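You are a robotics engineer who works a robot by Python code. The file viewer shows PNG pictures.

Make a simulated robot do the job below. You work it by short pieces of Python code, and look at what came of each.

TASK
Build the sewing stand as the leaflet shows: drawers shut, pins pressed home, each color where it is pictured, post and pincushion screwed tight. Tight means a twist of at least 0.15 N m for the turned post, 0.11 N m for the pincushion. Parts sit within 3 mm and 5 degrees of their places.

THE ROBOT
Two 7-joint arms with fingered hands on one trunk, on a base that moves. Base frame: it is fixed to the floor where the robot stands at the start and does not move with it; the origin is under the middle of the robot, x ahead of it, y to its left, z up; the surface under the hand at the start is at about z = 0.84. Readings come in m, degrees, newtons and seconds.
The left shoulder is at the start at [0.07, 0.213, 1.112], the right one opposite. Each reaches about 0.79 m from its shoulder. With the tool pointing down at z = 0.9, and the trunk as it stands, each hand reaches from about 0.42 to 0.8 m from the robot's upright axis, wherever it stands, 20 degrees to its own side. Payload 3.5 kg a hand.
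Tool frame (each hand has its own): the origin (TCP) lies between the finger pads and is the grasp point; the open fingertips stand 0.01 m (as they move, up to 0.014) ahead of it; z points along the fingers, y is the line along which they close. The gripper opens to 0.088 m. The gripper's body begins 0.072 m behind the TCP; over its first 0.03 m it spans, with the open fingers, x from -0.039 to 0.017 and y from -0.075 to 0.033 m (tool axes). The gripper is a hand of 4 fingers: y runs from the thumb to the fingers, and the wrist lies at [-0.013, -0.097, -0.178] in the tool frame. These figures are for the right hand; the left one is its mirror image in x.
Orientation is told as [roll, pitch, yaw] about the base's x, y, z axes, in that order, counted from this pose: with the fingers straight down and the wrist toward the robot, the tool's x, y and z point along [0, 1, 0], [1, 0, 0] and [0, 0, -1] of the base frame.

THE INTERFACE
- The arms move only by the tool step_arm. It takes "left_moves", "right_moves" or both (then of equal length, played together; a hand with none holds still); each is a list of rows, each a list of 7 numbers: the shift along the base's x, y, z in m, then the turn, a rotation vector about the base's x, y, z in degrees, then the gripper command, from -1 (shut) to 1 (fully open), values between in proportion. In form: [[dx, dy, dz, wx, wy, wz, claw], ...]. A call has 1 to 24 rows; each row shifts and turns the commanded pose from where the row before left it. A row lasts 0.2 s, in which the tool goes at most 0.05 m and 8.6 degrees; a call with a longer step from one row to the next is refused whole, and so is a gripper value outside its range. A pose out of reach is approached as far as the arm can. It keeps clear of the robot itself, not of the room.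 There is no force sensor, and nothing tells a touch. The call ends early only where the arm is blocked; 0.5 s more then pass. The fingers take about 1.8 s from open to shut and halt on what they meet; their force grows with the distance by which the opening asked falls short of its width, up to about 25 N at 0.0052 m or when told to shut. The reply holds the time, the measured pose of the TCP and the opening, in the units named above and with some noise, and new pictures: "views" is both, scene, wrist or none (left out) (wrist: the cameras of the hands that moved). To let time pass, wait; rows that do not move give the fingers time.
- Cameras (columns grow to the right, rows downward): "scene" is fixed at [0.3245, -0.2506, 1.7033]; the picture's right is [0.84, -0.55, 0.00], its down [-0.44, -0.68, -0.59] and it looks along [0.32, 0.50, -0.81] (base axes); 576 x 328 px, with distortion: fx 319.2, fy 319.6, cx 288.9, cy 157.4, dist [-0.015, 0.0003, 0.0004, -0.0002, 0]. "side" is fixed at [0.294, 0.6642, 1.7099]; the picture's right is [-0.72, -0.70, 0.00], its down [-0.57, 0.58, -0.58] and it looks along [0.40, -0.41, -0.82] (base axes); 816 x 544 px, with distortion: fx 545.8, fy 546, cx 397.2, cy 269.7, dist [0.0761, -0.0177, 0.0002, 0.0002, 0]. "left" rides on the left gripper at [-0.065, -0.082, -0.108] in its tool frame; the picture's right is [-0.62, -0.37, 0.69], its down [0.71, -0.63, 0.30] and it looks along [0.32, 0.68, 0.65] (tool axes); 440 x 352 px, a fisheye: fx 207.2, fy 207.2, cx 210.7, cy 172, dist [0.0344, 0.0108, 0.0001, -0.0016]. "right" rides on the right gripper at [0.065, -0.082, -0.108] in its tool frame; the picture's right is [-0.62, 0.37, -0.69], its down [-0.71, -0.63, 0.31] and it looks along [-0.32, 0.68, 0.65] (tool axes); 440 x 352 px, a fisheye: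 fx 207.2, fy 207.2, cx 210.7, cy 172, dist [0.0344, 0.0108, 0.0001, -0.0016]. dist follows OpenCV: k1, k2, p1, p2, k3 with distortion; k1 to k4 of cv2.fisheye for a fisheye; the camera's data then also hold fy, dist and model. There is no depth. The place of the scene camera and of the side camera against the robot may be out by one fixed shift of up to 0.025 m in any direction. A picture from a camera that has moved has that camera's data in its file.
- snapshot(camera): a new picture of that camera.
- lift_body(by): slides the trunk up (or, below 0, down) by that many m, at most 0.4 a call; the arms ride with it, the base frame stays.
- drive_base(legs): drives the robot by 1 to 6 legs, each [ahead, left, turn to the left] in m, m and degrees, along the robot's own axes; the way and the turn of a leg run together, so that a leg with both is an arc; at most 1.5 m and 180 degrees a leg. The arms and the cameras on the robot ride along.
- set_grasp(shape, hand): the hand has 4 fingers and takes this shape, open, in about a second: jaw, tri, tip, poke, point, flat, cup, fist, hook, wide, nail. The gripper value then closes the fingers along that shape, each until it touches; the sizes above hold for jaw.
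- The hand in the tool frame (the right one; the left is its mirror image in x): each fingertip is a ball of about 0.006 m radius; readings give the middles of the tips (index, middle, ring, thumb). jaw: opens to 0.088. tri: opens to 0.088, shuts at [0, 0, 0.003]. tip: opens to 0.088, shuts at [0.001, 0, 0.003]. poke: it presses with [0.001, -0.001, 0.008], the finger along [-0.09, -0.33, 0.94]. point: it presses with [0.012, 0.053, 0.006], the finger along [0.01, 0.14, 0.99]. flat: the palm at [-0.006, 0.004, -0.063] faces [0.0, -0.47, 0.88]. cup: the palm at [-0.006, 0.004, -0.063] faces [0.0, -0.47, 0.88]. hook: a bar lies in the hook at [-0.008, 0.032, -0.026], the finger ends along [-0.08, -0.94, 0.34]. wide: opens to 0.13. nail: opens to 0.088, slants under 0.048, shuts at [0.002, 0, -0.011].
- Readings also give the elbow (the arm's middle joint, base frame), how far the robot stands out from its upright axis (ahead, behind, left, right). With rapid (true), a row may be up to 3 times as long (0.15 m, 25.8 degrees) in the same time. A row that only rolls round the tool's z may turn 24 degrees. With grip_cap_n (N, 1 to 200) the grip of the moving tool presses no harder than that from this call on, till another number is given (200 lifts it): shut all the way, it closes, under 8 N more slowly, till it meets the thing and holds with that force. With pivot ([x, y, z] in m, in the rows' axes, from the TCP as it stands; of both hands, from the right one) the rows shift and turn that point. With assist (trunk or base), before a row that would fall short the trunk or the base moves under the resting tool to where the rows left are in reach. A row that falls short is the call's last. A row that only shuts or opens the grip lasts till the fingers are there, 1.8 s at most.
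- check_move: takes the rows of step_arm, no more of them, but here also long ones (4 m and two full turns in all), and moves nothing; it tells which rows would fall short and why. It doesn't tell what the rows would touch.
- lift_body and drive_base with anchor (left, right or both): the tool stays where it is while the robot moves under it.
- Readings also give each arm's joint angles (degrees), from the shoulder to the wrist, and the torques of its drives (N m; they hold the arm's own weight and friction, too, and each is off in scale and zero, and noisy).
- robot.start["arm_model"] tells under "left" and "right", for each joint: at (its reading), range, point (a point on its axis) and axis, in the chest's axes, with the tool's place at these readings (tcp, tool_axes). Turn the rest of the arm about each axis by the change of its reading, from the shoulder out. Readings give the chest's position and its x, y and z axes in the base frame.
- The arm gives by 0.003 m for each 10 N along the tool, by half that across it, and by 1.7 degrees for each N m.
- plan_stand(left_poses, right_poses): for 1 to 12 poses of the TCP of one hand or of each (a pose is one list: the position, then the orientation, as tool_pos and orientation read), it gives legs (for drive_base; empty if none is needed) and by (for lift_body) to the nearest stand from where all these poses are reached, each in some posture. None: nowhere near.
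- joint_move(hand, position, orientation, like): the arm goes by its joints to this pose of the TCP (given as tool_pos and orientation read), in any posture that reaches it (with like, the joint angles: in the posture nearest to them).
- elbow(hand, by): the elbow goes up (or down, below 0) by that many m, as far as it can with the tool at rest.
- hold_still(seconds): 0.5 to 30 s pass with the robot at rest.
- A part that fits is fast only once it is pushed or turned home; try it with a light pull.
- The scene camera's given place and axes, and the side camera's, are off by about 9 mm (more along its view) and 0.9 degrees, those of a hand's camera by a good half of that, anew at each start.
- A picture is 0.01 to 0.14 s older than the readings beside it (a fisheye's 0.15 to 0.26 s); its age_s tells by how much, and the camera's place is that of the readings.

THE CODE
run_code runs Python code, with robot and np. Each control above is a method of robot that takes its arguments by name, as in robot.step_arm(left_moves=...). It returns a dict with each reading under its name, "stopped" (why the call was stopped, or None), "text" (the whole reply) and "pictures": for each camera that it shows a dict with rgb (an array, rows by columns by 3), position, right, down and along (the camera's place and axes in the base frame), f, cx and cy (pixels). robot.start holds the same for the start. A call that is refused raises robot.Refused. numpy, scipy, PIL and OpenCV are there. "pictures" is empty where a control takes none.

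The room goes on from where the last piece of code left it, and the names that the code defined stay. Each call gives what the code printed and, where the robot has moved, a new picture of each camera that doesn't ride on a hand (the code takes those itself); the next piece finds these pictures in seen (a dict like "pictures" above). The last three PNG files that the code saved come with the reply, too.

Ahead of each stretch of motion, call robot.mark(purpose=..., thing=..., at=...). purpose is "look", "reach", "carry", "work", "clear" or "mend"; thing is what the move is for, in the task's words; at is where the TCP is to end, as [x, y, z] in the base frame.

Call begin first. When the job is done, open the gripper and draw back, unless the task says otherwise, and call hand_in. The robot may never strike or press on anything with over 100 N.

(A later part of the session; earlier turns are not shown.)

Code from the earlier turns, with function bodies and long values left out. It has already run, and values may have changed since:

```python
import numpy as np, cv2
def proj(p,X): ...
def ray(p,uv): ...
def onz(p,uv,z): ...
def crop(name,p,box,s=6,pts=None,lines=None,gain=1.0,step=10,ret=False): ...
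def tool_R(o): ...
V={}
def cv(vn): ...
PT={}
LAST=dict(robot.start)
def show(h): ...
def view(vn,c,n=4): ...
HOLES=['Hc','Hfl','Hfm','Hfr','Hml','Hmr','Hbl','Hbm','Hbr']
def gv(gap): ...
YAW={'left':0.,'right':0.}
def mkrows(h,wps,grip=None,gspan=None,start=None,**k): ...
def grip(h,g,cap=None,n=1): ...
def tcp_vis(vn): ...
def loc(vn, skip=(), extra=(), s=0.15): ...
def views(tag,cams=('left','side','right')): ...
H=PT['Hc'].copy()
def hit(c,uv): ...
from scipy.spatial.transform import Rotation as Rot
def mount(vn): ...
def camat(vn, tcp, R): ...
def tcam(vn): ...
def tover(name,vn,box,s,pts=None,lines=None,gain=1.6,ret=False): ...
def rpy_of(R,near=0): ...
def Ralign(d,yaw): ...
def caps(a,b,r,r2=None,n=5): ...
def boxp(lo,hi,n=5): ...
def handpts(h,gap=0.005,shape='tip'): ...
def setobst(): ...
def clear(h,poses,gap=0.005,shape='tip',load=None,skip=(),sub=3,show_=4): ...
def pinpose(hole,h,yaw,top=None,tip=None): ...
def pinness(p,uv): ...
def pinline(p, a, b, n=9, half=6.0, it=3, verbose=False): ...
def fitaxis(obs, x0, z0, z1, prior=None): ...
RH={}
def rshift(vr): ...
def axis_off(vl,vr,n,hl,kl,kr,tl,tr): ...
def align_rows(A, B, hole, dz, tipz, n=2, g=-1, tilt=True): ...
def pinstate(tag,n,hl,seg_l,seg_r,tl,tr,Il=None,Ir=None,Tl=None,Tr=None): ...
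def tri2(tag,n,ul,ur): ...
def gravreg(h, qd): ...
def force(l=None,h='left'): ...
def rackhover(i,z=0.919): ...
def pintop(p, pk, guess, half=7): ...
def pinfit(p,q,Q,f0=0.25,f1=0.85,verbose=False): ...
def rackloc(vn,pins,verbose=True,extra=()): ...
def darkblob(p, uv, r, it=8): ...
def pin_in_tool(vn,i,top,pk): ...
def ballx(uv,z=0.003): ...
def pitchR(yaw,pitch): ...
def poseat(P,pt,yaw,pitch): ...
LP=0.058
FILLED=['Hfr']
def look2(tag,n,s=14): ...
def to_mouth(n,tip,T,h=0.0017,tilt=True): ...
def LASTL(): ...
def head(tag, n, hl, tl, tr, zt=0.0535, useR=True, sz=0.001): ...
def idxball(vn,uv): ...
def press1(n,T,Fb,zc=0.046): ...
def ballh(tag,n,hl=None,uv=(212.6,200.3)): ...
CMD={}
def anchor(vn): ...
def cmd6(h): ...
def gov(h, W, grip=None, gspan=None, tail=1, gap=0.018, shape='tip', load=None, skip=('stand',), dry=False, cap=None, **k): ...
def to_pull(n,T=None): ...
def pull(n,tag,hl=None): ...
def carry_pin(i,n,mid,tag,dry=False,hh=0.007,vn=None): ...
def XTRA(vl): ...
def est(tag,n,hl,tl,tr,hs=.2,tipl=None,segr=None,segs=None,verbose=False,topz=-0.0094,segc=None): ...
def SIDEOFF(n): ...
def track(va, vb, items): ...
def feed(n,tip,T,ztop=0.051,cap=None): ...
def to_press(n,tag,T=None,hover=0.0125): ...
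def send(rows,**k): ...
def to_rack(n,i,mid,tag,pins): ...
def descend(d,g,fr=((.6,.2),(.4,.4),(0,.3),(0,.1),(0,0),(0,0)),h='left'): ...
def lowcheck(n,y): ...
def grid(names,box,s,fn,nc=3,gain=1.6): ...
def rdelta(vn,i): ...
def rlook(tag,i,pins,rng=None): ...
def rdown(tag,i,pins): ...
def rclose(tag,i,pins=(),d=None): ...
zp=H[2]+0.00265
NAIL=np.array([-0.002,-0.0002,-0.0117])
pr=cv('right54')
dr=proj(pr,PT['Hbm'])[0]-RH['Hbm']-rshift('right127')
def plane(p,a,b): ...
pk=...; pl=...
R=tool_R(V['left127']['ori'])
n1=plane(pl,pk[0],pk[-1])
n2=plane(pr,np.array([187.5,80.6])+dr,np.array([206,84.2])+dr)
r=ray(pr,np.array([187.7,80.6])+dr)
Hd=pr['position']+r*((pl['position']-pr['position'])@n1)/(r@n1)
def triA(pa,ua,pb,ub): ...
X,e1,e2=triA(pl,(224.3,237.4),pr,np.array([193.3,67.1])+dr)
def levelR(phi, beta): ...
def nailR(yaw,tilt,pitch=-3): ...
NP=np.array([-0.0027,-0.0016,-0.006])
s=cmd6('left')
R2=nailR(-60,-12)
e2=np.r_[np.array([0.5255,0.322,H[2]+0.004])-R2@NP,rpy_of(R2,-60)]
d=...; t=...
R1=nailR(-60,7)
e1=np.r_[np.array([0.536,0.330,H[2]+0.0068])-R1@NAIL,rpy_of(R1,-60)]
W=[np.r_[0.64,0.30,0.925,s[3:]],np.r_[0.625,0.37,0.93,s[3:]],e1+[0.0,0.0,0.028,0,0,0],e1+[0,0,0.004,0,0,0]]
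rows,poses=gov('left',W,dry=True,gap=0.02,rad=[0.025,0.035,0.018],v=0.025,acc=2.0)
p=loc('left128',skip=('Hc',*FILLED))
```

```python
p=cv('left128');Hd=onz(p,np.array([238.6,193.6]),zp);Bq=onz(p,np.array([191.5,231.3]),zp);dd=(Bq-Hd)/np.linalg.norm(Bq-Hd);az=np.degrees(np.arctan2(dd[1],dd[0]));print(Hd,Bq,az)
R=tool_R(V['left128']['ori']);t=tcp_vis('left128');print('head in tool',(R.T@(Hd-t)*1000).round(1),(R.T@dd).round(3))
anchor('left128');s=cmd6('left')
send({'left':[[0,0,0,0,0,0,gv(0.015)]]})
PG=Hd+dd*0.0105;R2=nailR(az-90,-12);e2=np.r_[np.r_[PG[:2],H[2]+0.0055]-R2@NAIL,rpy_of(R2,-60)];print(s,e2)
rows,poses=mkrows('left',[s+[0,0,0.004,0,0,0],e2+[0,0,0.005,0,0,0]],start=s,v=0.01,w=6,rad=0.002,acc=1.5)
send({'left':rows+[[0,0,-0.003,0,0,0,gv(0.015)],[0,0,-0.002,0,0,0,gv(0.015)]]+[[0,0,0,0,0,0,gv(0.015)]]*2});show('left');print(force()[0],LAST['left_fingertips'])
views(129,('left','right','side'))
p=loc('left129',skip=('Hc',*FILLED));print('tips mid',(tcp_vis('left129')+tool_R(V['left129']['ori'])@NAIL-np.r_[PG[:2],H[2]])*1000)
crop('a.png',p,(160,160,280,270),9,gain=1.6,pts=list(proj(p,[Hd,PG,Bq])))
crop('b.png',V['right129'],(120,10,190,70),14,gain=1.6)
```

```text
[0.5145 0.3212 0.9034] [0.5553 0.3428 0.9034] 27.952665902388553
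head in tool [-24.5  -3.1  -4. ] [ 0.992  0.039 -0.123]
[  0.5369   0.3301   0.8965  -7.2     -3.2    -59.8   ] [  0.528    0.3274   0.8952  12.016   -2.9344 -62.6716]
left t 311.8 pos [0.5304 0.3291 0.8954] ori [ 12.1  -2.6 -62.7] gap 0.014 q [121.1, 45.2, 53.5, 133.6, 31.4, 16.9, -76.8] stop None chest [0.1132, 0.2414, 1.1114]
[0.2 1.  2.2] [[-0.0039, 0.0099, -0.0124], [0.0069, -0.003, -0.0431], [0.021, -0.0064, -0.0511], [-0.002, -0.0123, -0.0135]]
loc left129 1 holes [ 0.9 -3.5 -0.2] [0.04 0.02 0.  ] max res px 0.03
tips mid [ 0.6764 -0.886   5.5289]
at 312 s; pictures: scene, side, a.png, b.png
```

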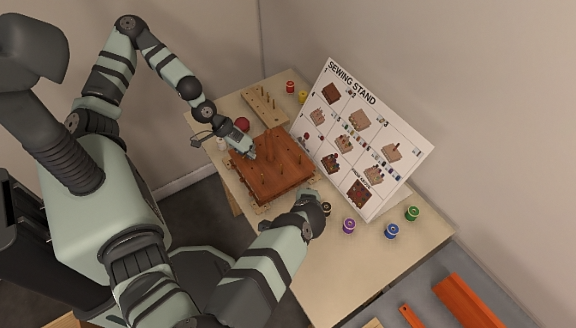

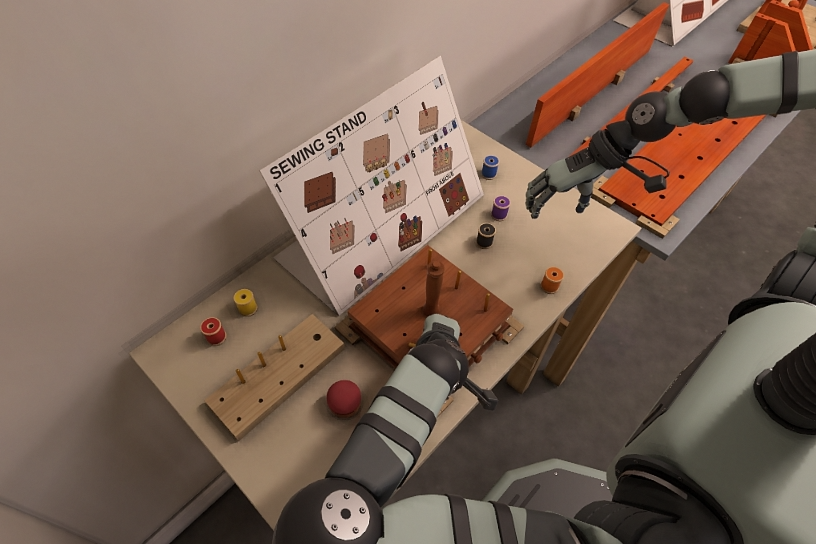

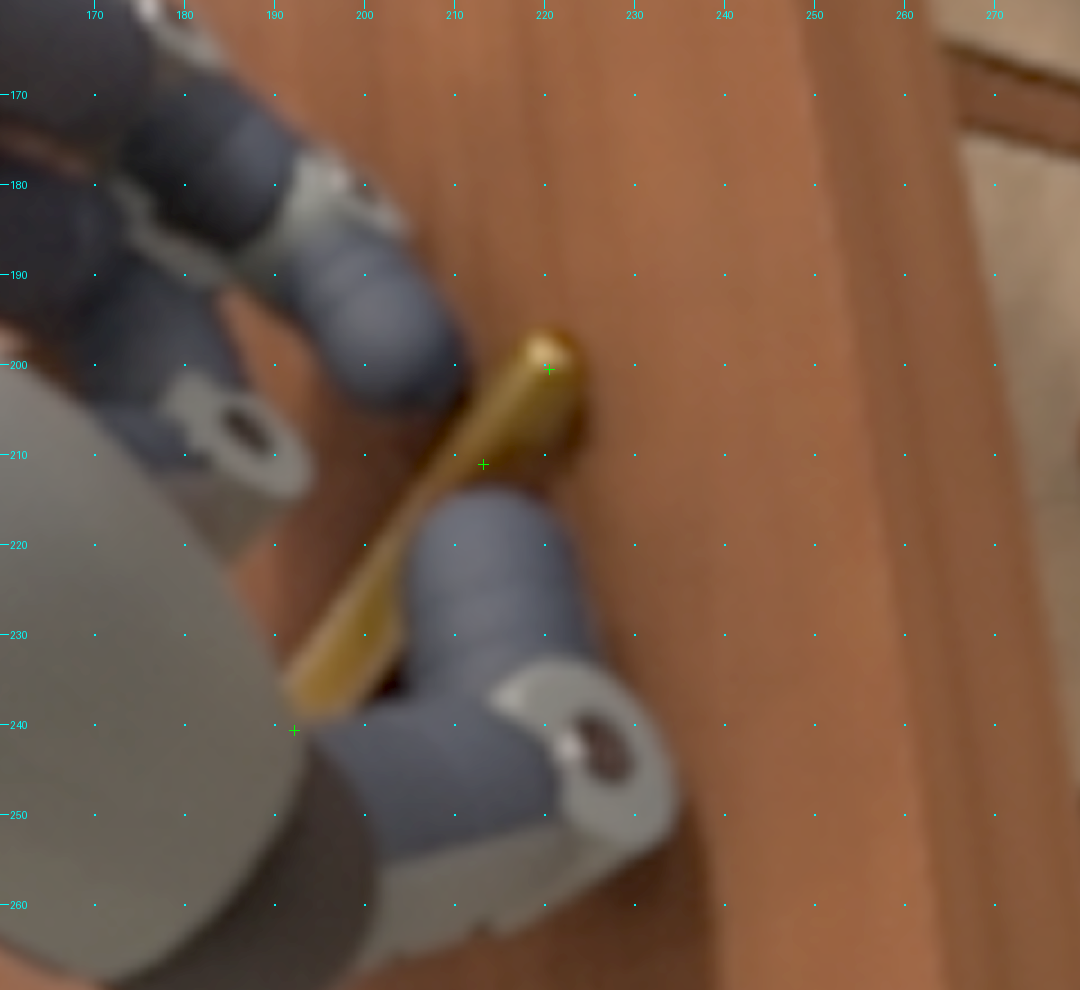

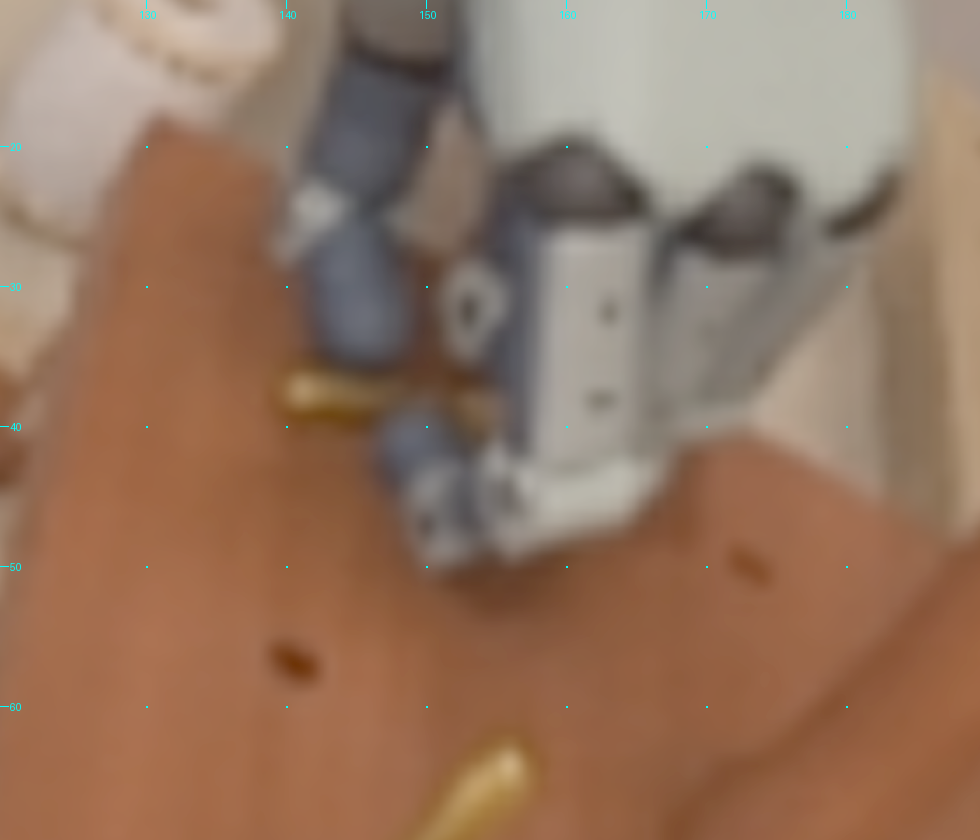

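```python
anchor('left129')
send({'left':[[0,0,-0.0012,0,0,0,gv(0.015)]]});print(force()[0])
grip('left',-1,cap=5);print(force()[0])
views(130,('left',))
send({'left':[[0,0,0.008,0,0,0,-1]]*2+[[0,0,0,0,0,0,-1]]*2});show('left');print(LAST['left_fingertips'],force()[0])
views(131,('left','right','side','scene'))
grid(['left130','left131'],(165,180,255,260),9,'a.png',nc=2)
crop('b.png',V['right131'],(120,10,190,70),14,gain=1.6)
```

```text
[ 0.7 -0.4  6.5]
left t 313.2 pos [0.5311 0.3265 0.8966] ori [ 12.2  -3.  -62.7] gap 0.0093 q [121.1, 45.2, 53.5, 133.5, 31.1, 17.0, -76.9] stop None chest [0.113, 0.2408, 1.1115]
   tips [[-0.0035, 0.0085, -0.0111], [0.0066, -0.0036, -0.0387], [0.0213, -0.0051, -0.0455], [-0.0025, -0.011, -0.0124]]
[ 1.5 -1.4  6. ]
left t 314.5 pos [0.5296 0.3286 0.9077] ori [ 12.   -2.7 -62.7] gap 0.0 q [123.6, 45.4, 54.1, 134.1, 32.7, 14.9, -74.9] stop None chest [0.1135, 0.2412, 1.1115]
[[-0.0036, 0.0029, -0.0112], [0.0069, -0.0025, -0.046], [0.0211, -0.0062, -0.0523], [-0.002, -0.0062, -0.0122]] [ 0.8 -0.1 -0.8]
at 314 s; pictures: scene, side, a.png, b.png
```

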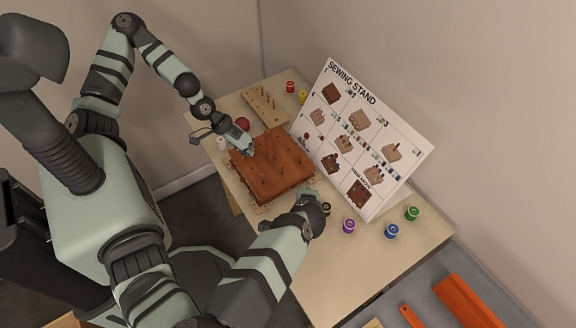

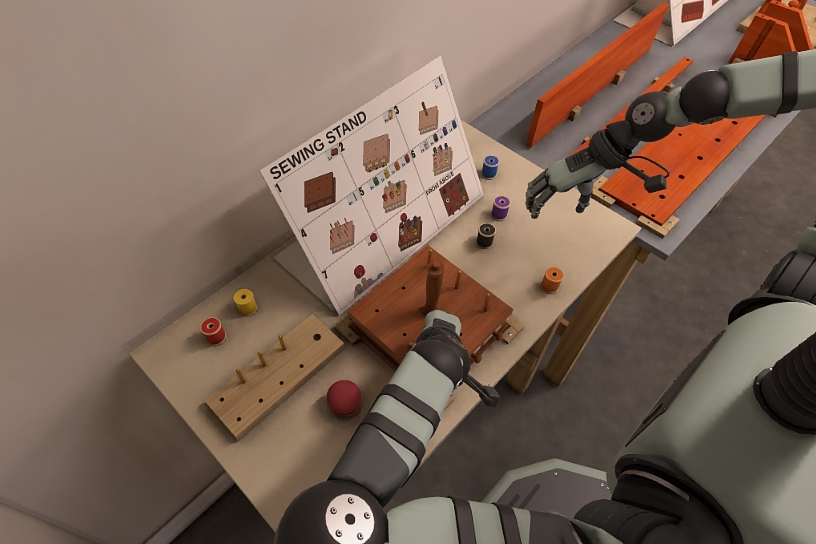

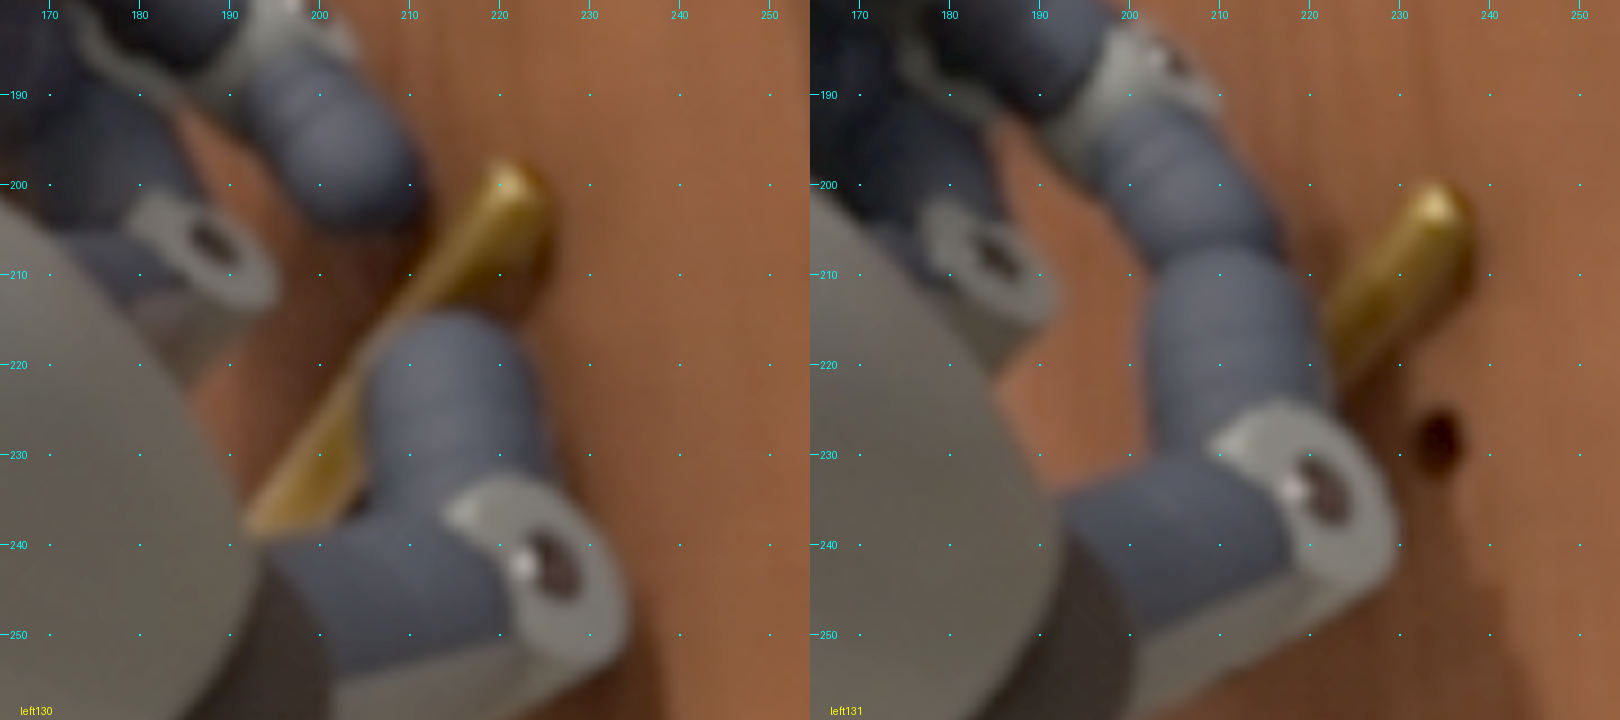

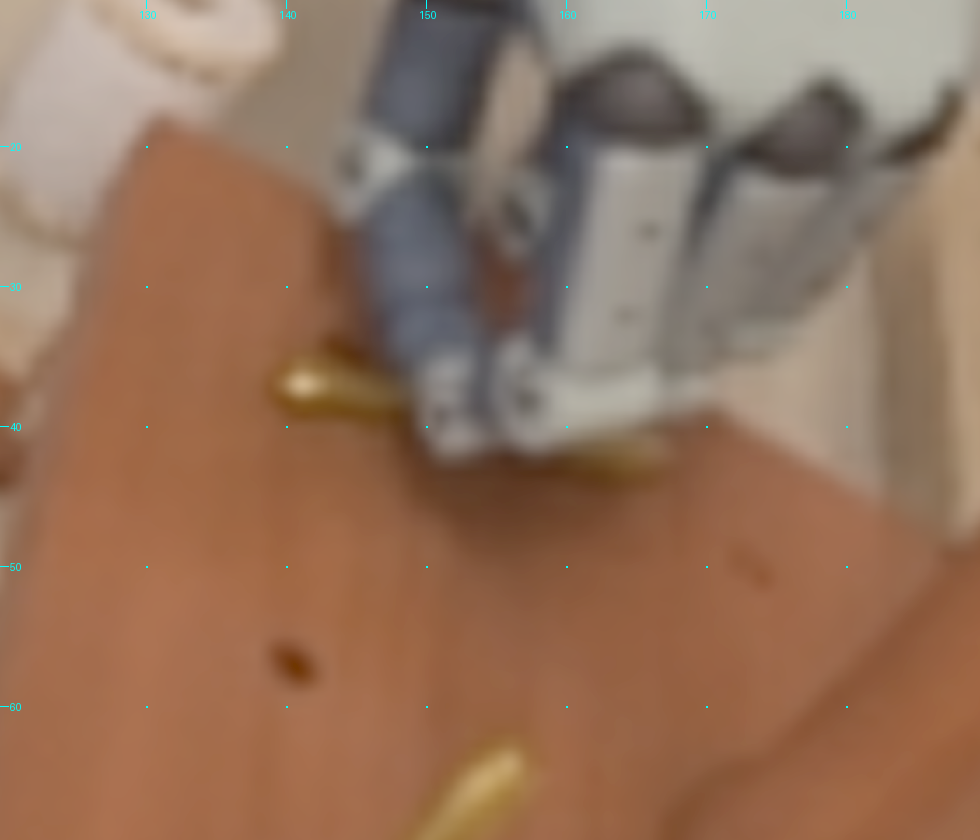

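```python
p=loc('left131',skip=('Hc',*FILLED));Hd2=onz(p,np.array([233.6,203.6]),zp);print(Hd2,Hd, onz(p,np.array([223.5,217]),zp))
g=gv(0.017)
send({'left':[[0,0,0,0,0,0,g],[0,0,-0.005,0,0,0,g],[0,0,-0.006,0,0,0,g],[0,0,-0.0036,0,0,0,g],[0,0,0,0,0,0,g],[0,0,0,0,0,0,g]]});show('left');print(force()[0],LAST['left_fingertips'])
views(132,('left','right'))
crop('a.png',V['left132'],(165,180,255,260),9,gain=1.6)
```

```text
loc left131 1 holes [ 1.1 -3.7 -0.3] [ 0.04  0.02 -0.  ] max res px 0.03
[0.5145 0.3222 0.9034] [0.5145 0.3212 0.9034] [0.5273 0.329  0.9034]
left t 316.8 pos [0.5294 0.3274 0.8953] ori [ 12.1  -2.8 -62.7] gap 0.0175 q [120.8, 45.6, 54.4, 133.6, 32.1, 16.6, -76.6] stop None chest [0.1122, 0.2407, 1.1105]
[-0.3  0.8  5.8] [[-0.0017, 0.0143, -0.0115], [0.0069, -0.0036, -0.0381], [0.021, -0.0055, -0.0458], [-0.0016, -0.0145, -0.0118]]
at 317 s; pictures: scene, side, a.png
```

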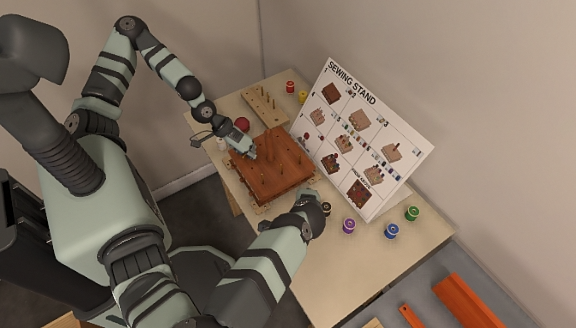

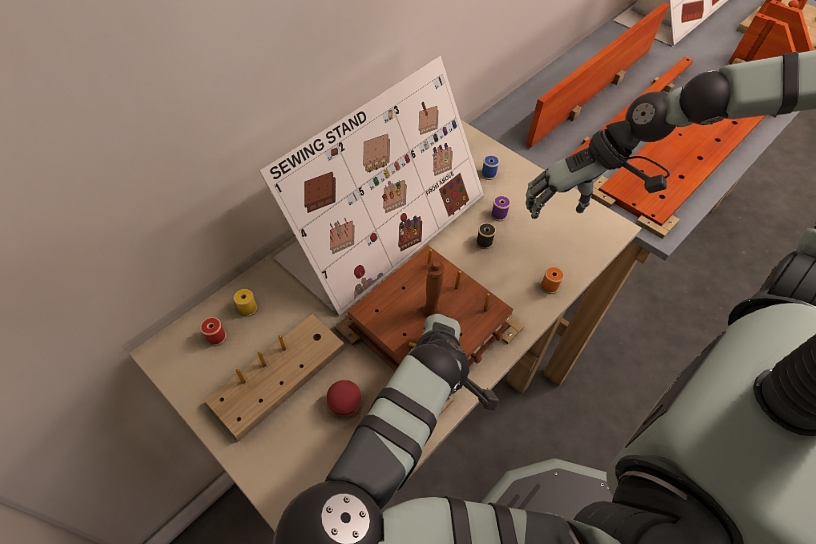

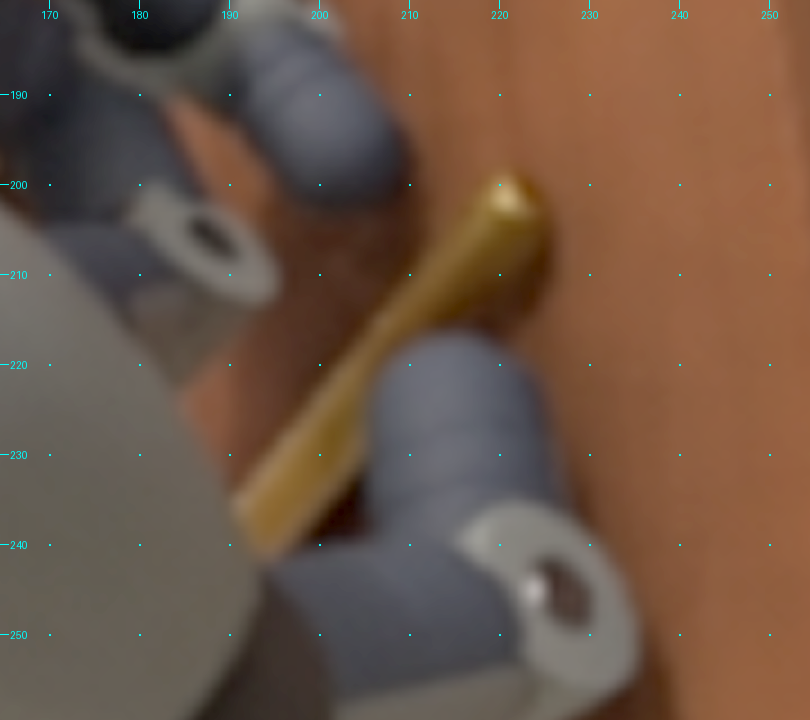

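```python
send({'left':[[0,0,0.0005,0,0,0,-1],[0,0,0,0,0,0,-1]]},grip_cap_n=6);show('left');print(force()[0],LAST['left_fingertips'])
views(133,('left','right'))
grid(['left132','left133'],(165,180,255,260),9,'a.png',nc=2)
```

```text
left t 317.7 pos [0.5301 0.3273 0.8961] ori [ 12.2  -2.9 -62.7] gap 0.0053 q [120.9, 45.5, 54.5, 133.6, 32.1, 16.6, -76.6] stop None chest [0.1126, 0.2406, 1.1104]
[0.4 0.3 5.3] [[-0.0037, 0.0056, -0.0113], [0.0069, -0.0036, -0.0381], [0.021, -0.0055, -0.0458], [-0.0018, -0.0097, -0.0119]]
at 318 s; pictures: scene, side, a.png
```

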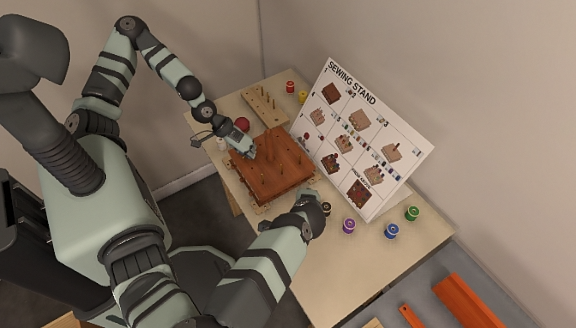

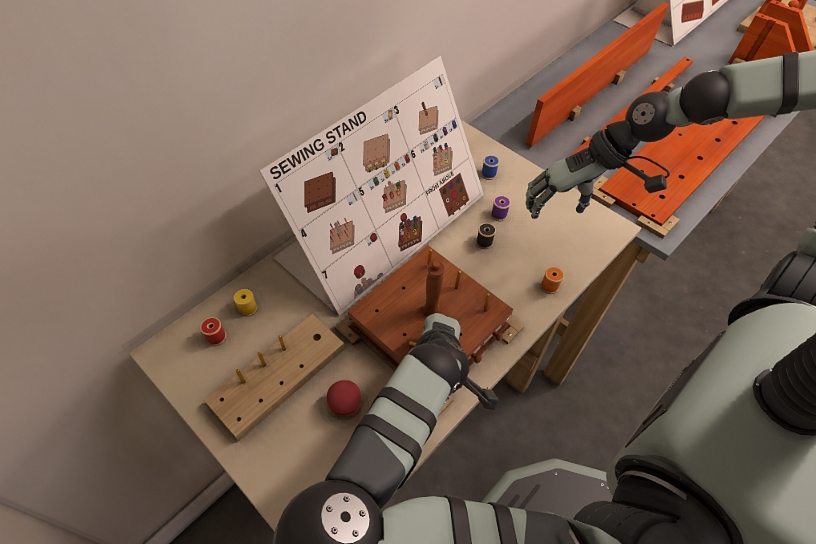

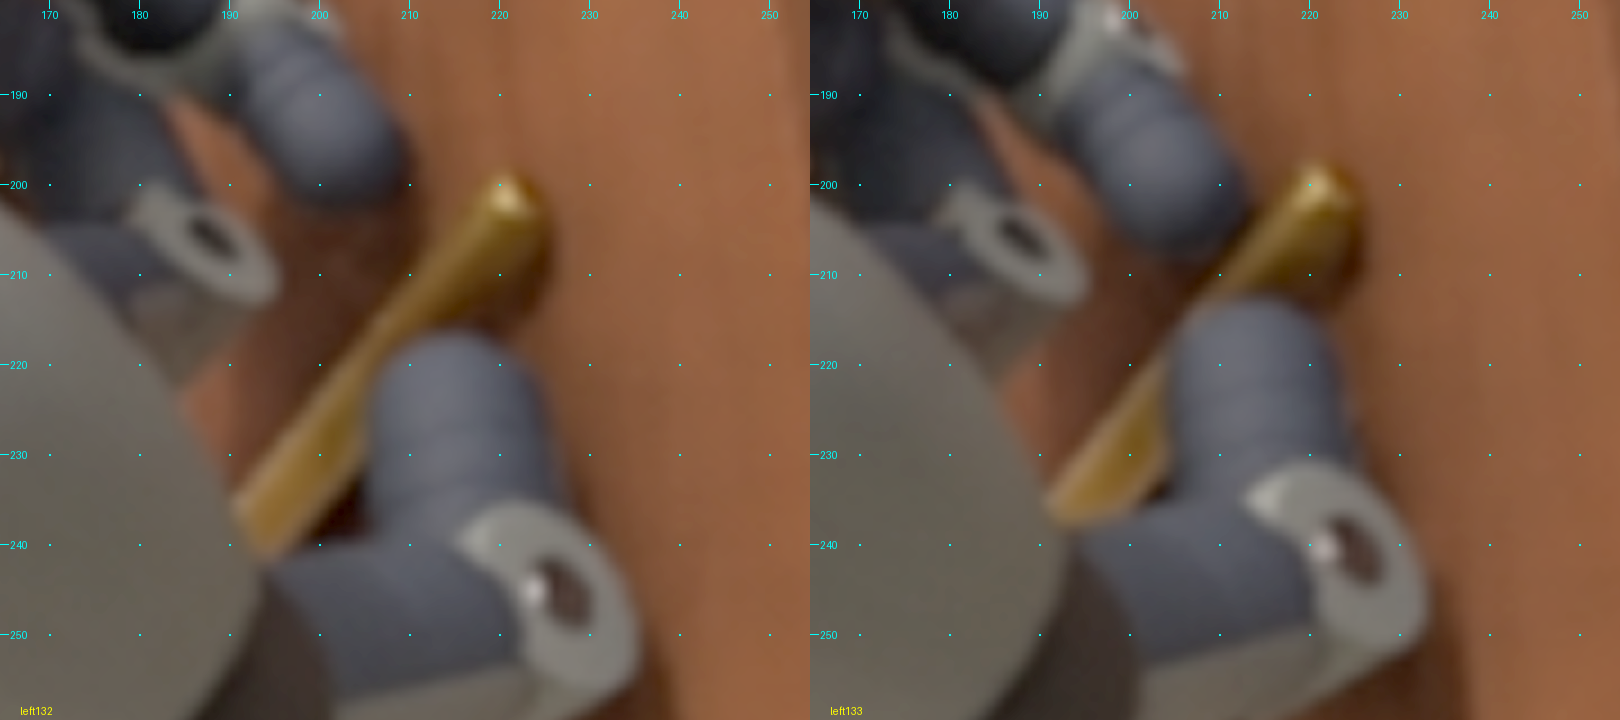

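```python
send({'left':[[0,0,0.0012,0,0,0,-1],[0,0,0,0,0,0,-1],[0,0,0,0,0,0,-1],[0,0,0,0,0,0,-1]]},grip_cap_n=6);show('left');print(force()[0],LAST['left_fingertips'])
views(134,('left','right'))
grid(['left133','left134'],(165,180,255,260),9,'a.png',nc=2)
```

```text
left t 319.0 pos [0.5304 0.3273 0.8965] ori [ 12.2  -2.9 -62.7] gap 0.0018 q [121.0, 45.6, 54.5, 133.6, 32.2, 16.6, -76.5] stop None chest [0.1126, 0.2402, 1.1108]
[ 2.4 -1.5  2.7] [[-0.0038, 0.005, -0.0104], [0.0065, -0.0033, -0.0465], [0.0209, -0.0064, -0.0518], [-0.0015, -0.0086, -0.012]]
at 319 s; pictures: scene, side, a.png
```

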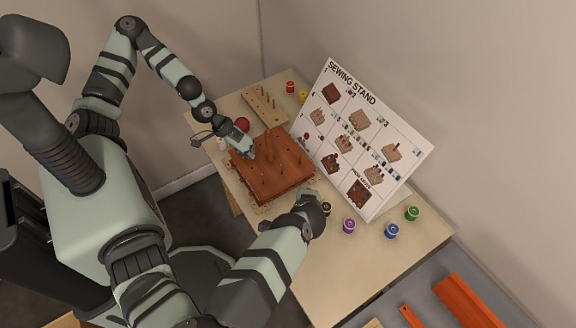

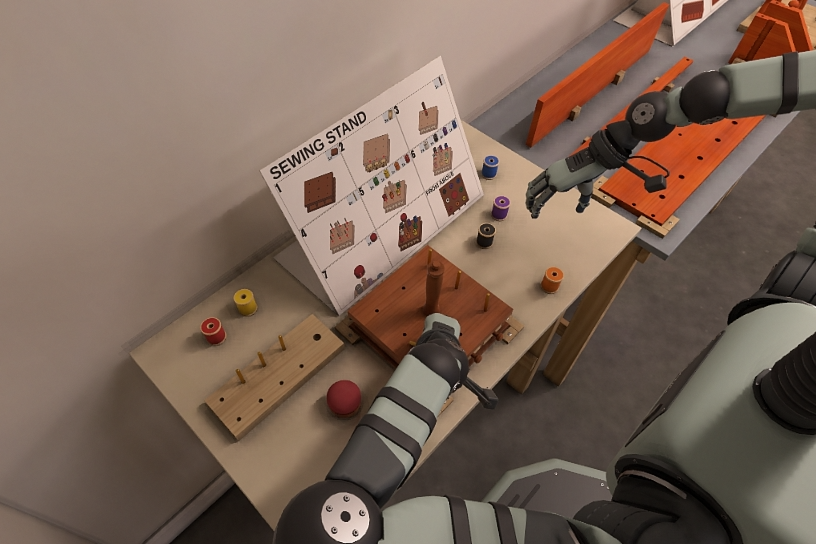

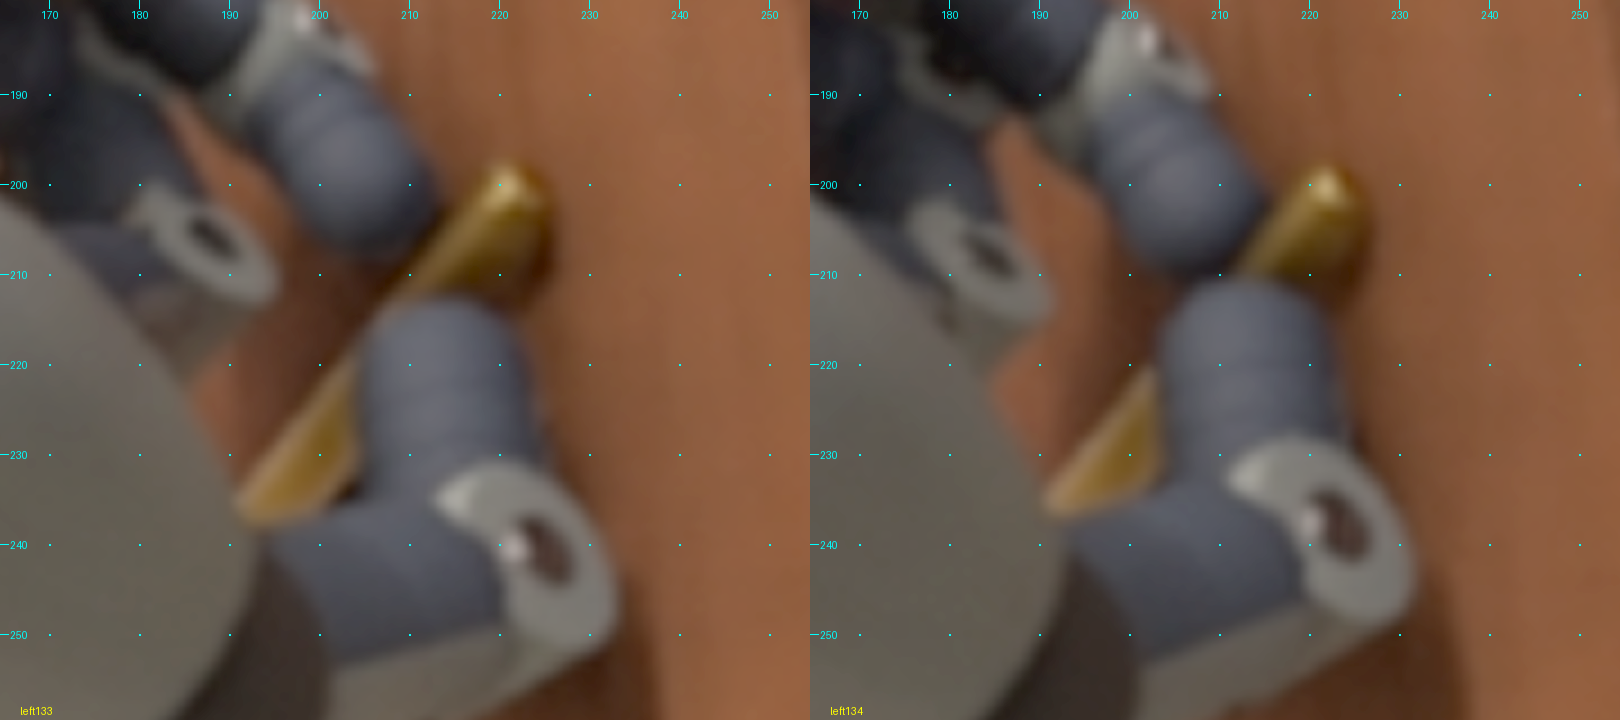

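```python
send({'left':[[0,0,0.008,0,0,0,-1]]*2+[[0,0,0,0,0,0,-1]]*2},grip_cap_n=5);show('left');print(LAST['left_fingertips'],force()[0])
views(135,('left','right','side','scene'))
grid(['left134','left135'],(165,180,255,260),9,'a.png',nc=2)
grid(['right134','right135'],(125,10,185,60),14,'b.png',nc=2)
```

```text
left t 320.0 pos [0.5282 0.3287 0.9114] ori [ 12.   -2.7 -62.7] gap 0.0013 q [123.9, 45.8, 55.2, 134.2, 33.9, 14.1, -74.3] stop None chest [0.1127, 0.2405, 1.1107]
[[-0.0033, 0.0043, -0.0099], [0.0075, -0.0035, -0.0462], [0.0213, -0.0054, -0.0519], [-0.0024, -0.0104, -0.0126]] [ 0.   0.5 -0.2]
at 320 s; pictures: scene, side, a.png, b.png
```

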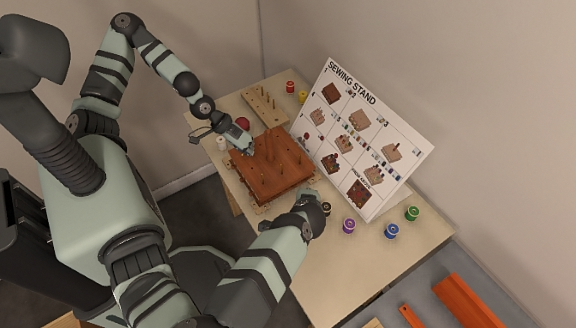

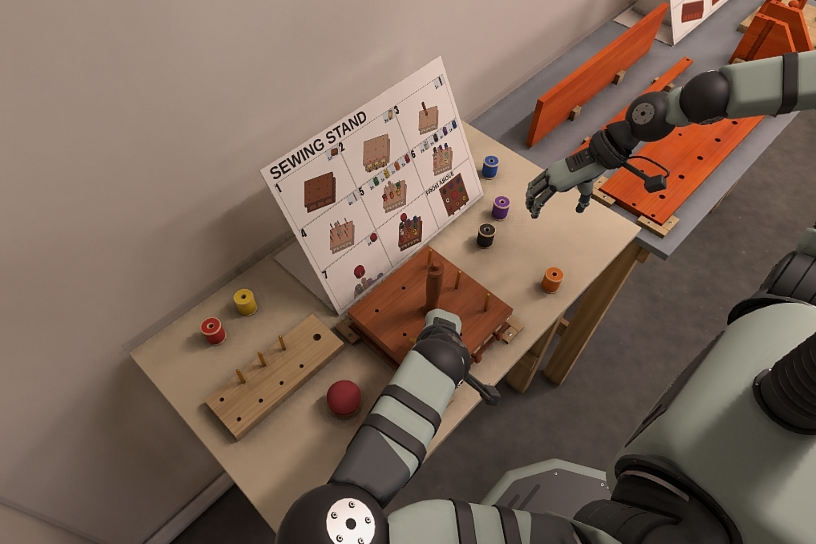

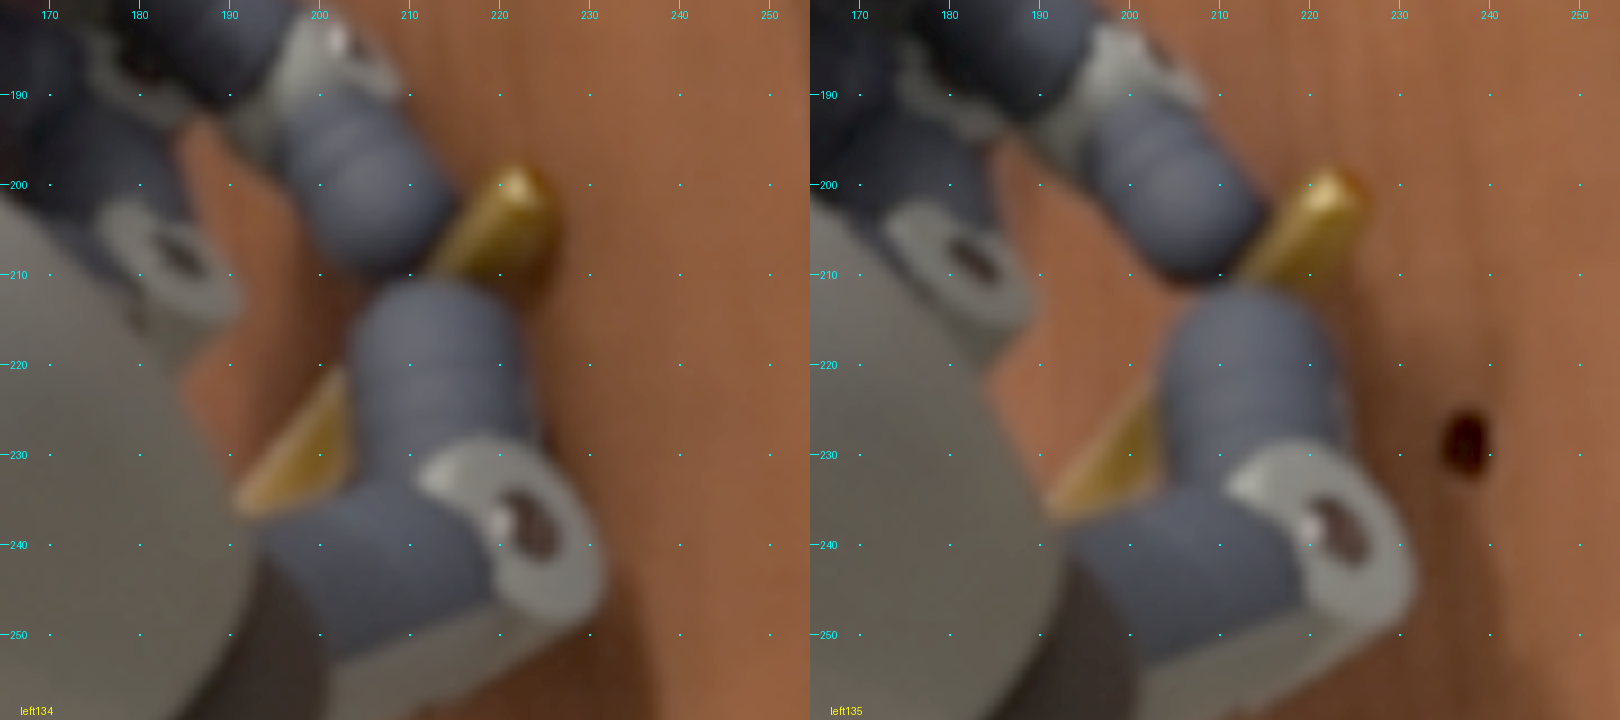

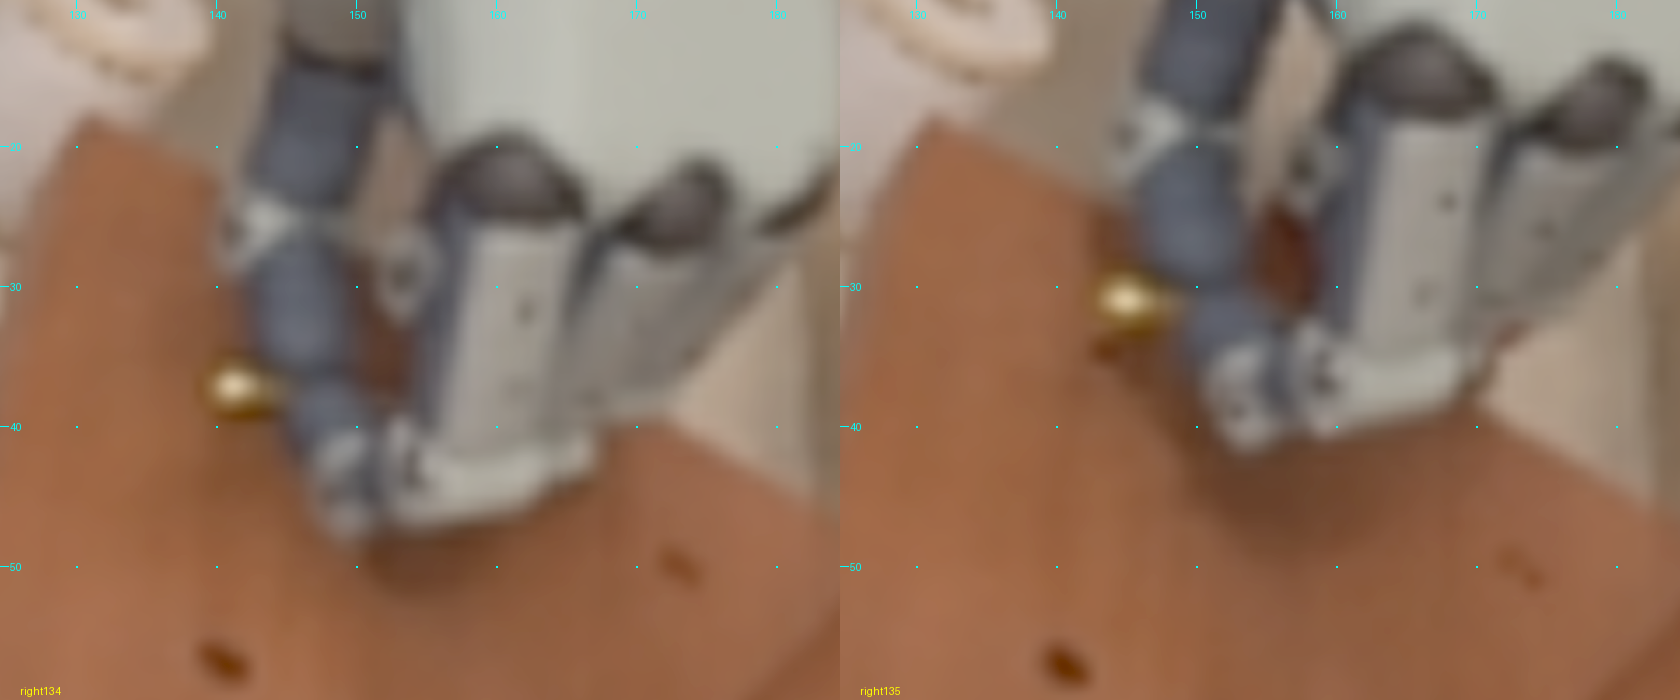

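```python
p=loc('left134',skip=('Hc',*FILLED),extra=[]) 
pl=loc('left135',skip=('Hc',*FILLED));pr=cv('right54');dr=proj(pr,PT['Hfl'])[0]-RH['Hfl']-rshift('right135')
X,e1_,e2_=triA(pl,(222,202.4),pr,np.array([145.2,31.0])+dr);R=tool_R(V['left135']['ori']);t=tcp_vis('left135')
HT=R.T@(X-t);print('head in tool',(HT*1000).round(1),e1_,e2_)
pc=tcam('left135');n1=plane(pc,(222,202.4),(197,234.6));d0=R.T@np.r_[dd[:2],0];DT=d0-n1*(d0@n1);DT/=np.linalg.norm(DT);print(d0.round(3),DT.round(3))
TIPT=HT+DT*LP;print(TIPT)
def pinR(phi,DT):
    R=levelR(phi,12);d=R@DT;ax=np.cross(d,[0,0,-1.]);return Rot.from_rotvec(ax/np.linalg.norm(ax)*np.arcsin(np.linalg.norm(ax))).as_matrix()@R
anchor('left135');s=cmd6('left')
for phi in (-60,-70):
    R3=pinR(phi,DT);e3=np.r_[PT['Hbl']+[0,0,0.008]-R3@TIPT,rpy_of(R3,phi+90)];print(e3)
    W=[s+[0.005,0.005,0.04,0,0,0],np.r_[0.60,0.355,0.99,(s[3:]+e3[3:])/2],e3+[0,0,0.035,0,0,0],e3]
    rows,poses=gov('left',W,dry=True,gap=0.02,load=caps(HT,TIPT,.003),skip=(),rad=[0.02,0.04,0.02],v=0.03,w=7.5)
```

```text
loc left134 1 holes [ 1.2 -3.5 -0.2] [0.04 0.02 0.  ] max res px 0.03
loc left135 1 holes [ 1.8 -2.4 -0.3] [0.04 0.03 0.  ] max res px 0.03
head in tool [-12.6  -2.6 -10.2] 0.7811016490739631 0.31439538574960285
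[ 0.978 -0.011  0.207] [0.982 0.014 0.186]
[ 0.0444 -0.0018  0.0006]
[  0.6572   0.3345   0.9525 -79.2568   0.7862  29.9914]
clear [('stand', 1, 0.0, [0.0, -0.016, 0.002]), ('post', 17, 4.0, [0.0, 0.035, -0.033]), ('stud', 25, 4.0, [0.0, 0.035, -0.033]), ('Swhite', 44, 22.0, [0.013, -0.078, -0.152])]
22 every row is in reach
left fingertips at the last pose, as now bent (base frame): [[0.66, 0.346, 0.956], [0.634, 0.374, 0.953], [0.628, 0.381, 0.941], [0.646, 0.34, 0.956]]
[  0.6562   0.3336   0.9525 -79.2568   0.7862  19.9914]
clear [('stand', 1, 0.0, [0.0, -0.016, 0.002]), ('post', 17, 4.0, [0.0, 0.035, -0.033]), ('stud', 25, 4.0, [0.0, 0.035, -0.033]), ('cushion', 35, 21.0, [0.013, -0.06, -0.125])]
21 every row is in reach
left fingertips at the last pose, as now bent (base frame): [[0.66, 0.345, 0.956], [0.64, 0.377, 0.953], [0.635, 0.384, 0.941], [0.645, 0.342, 0.956]]
at 320 s; pictures: scene, side
```

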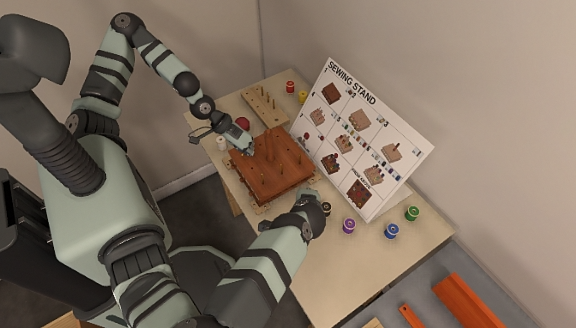

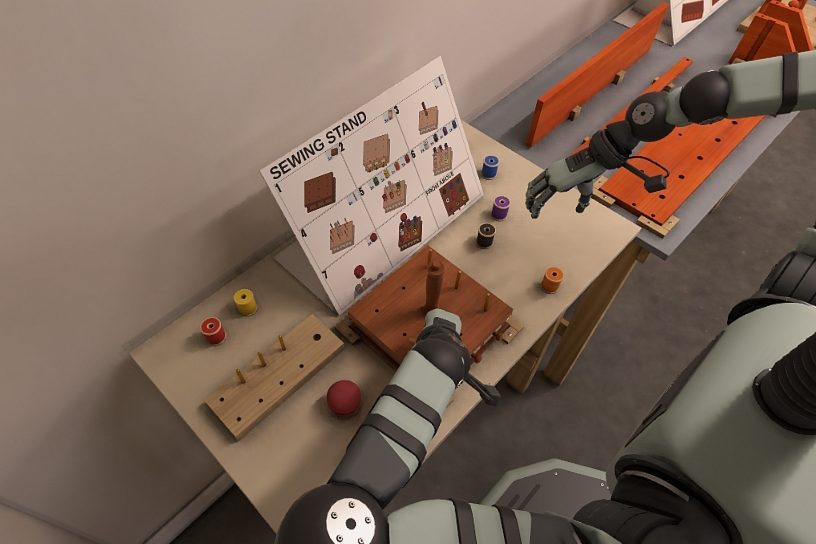

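```python
phi=-65;R3=pinR(phi,DT);e3=np.r_[PT['Hbl']+[0,0,0.008]-R3@TIPT,rpy_of(R3,phi+90)]
W=[s+[0.003,0.008,0.04,0,0,0],np.r_[0.60,0.36,0.99,(s[3:]+e3[3:])/2],e3+[0,0,0.035,0,0,0],e3]
robot.mark(purpose='carry',thing='pin',at=[round(float(v),3) for v in e3[:3]])
gov('left',W,gap=0.02,load=caps(HT,TIPT,.003),skip=(),rad=[0.02,0.04,0.02],v=0.03,w=7.5,tail=2);print(LAST['left_elbow'],LAST['left_fingertips'],force()[0])
views(136,('left','right','scene'));view('side136','side',8)
p=loc('left136',skip=('Hc','Hbl',*FILLED))
crop('a.png',p,(0,0,439,351),3,gain=1.5,pts=list(proj(p,[PT[n] for n in HOLES])))
crop('b.png',V['right136'],(185,25,240,80),16,gain=1.6,pts=[RH['Hbl']+rshift('right136')])
crop('c.png',V['side136'],(350,275,405,330),16,gain=1.6,pts=list(proj(cv('side136'),PT['Hbl'])-SIDEOFF('Hbl')))
```

```text
clear [('stand', 1, 0.0, [0.0, -0.016, 0.002]), ('post', 21, 4.0, [0.0, 0.035, -0.033]), ('stud', 29, 4.0, [0.0, 0.035, -0.033]), ('cushion', 39, 21.0, [0.013, -0.06, -0.125])]
left t 324.6 pos [0.6599 0.3371 0.9526] ori [-79.2   0.9  25. ] gap 0.0016 q [85.5, 56.9, 60.0, 119.8, -29.8, 32.4, -21.9] stop None chest [0.1123, 0.2399, 1.1138]
[0.3579, 0.6875, 1.0862] [[-0.0041, 0.0034, -0.0115], [0.0065, -0.0023, -0.0451], [0.0215, -0.0053, -0.0512], [-0.0024, -0.0104, -0.0126]] [-0.8  0.5 -0.1]
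loc left136 2 holes [ 2.6  0.9 -2.1] [-0.03  0.04 -0.03] max res px 0.04
at 325 s; pictures: scene, side, a.png, b.png, c.png
```

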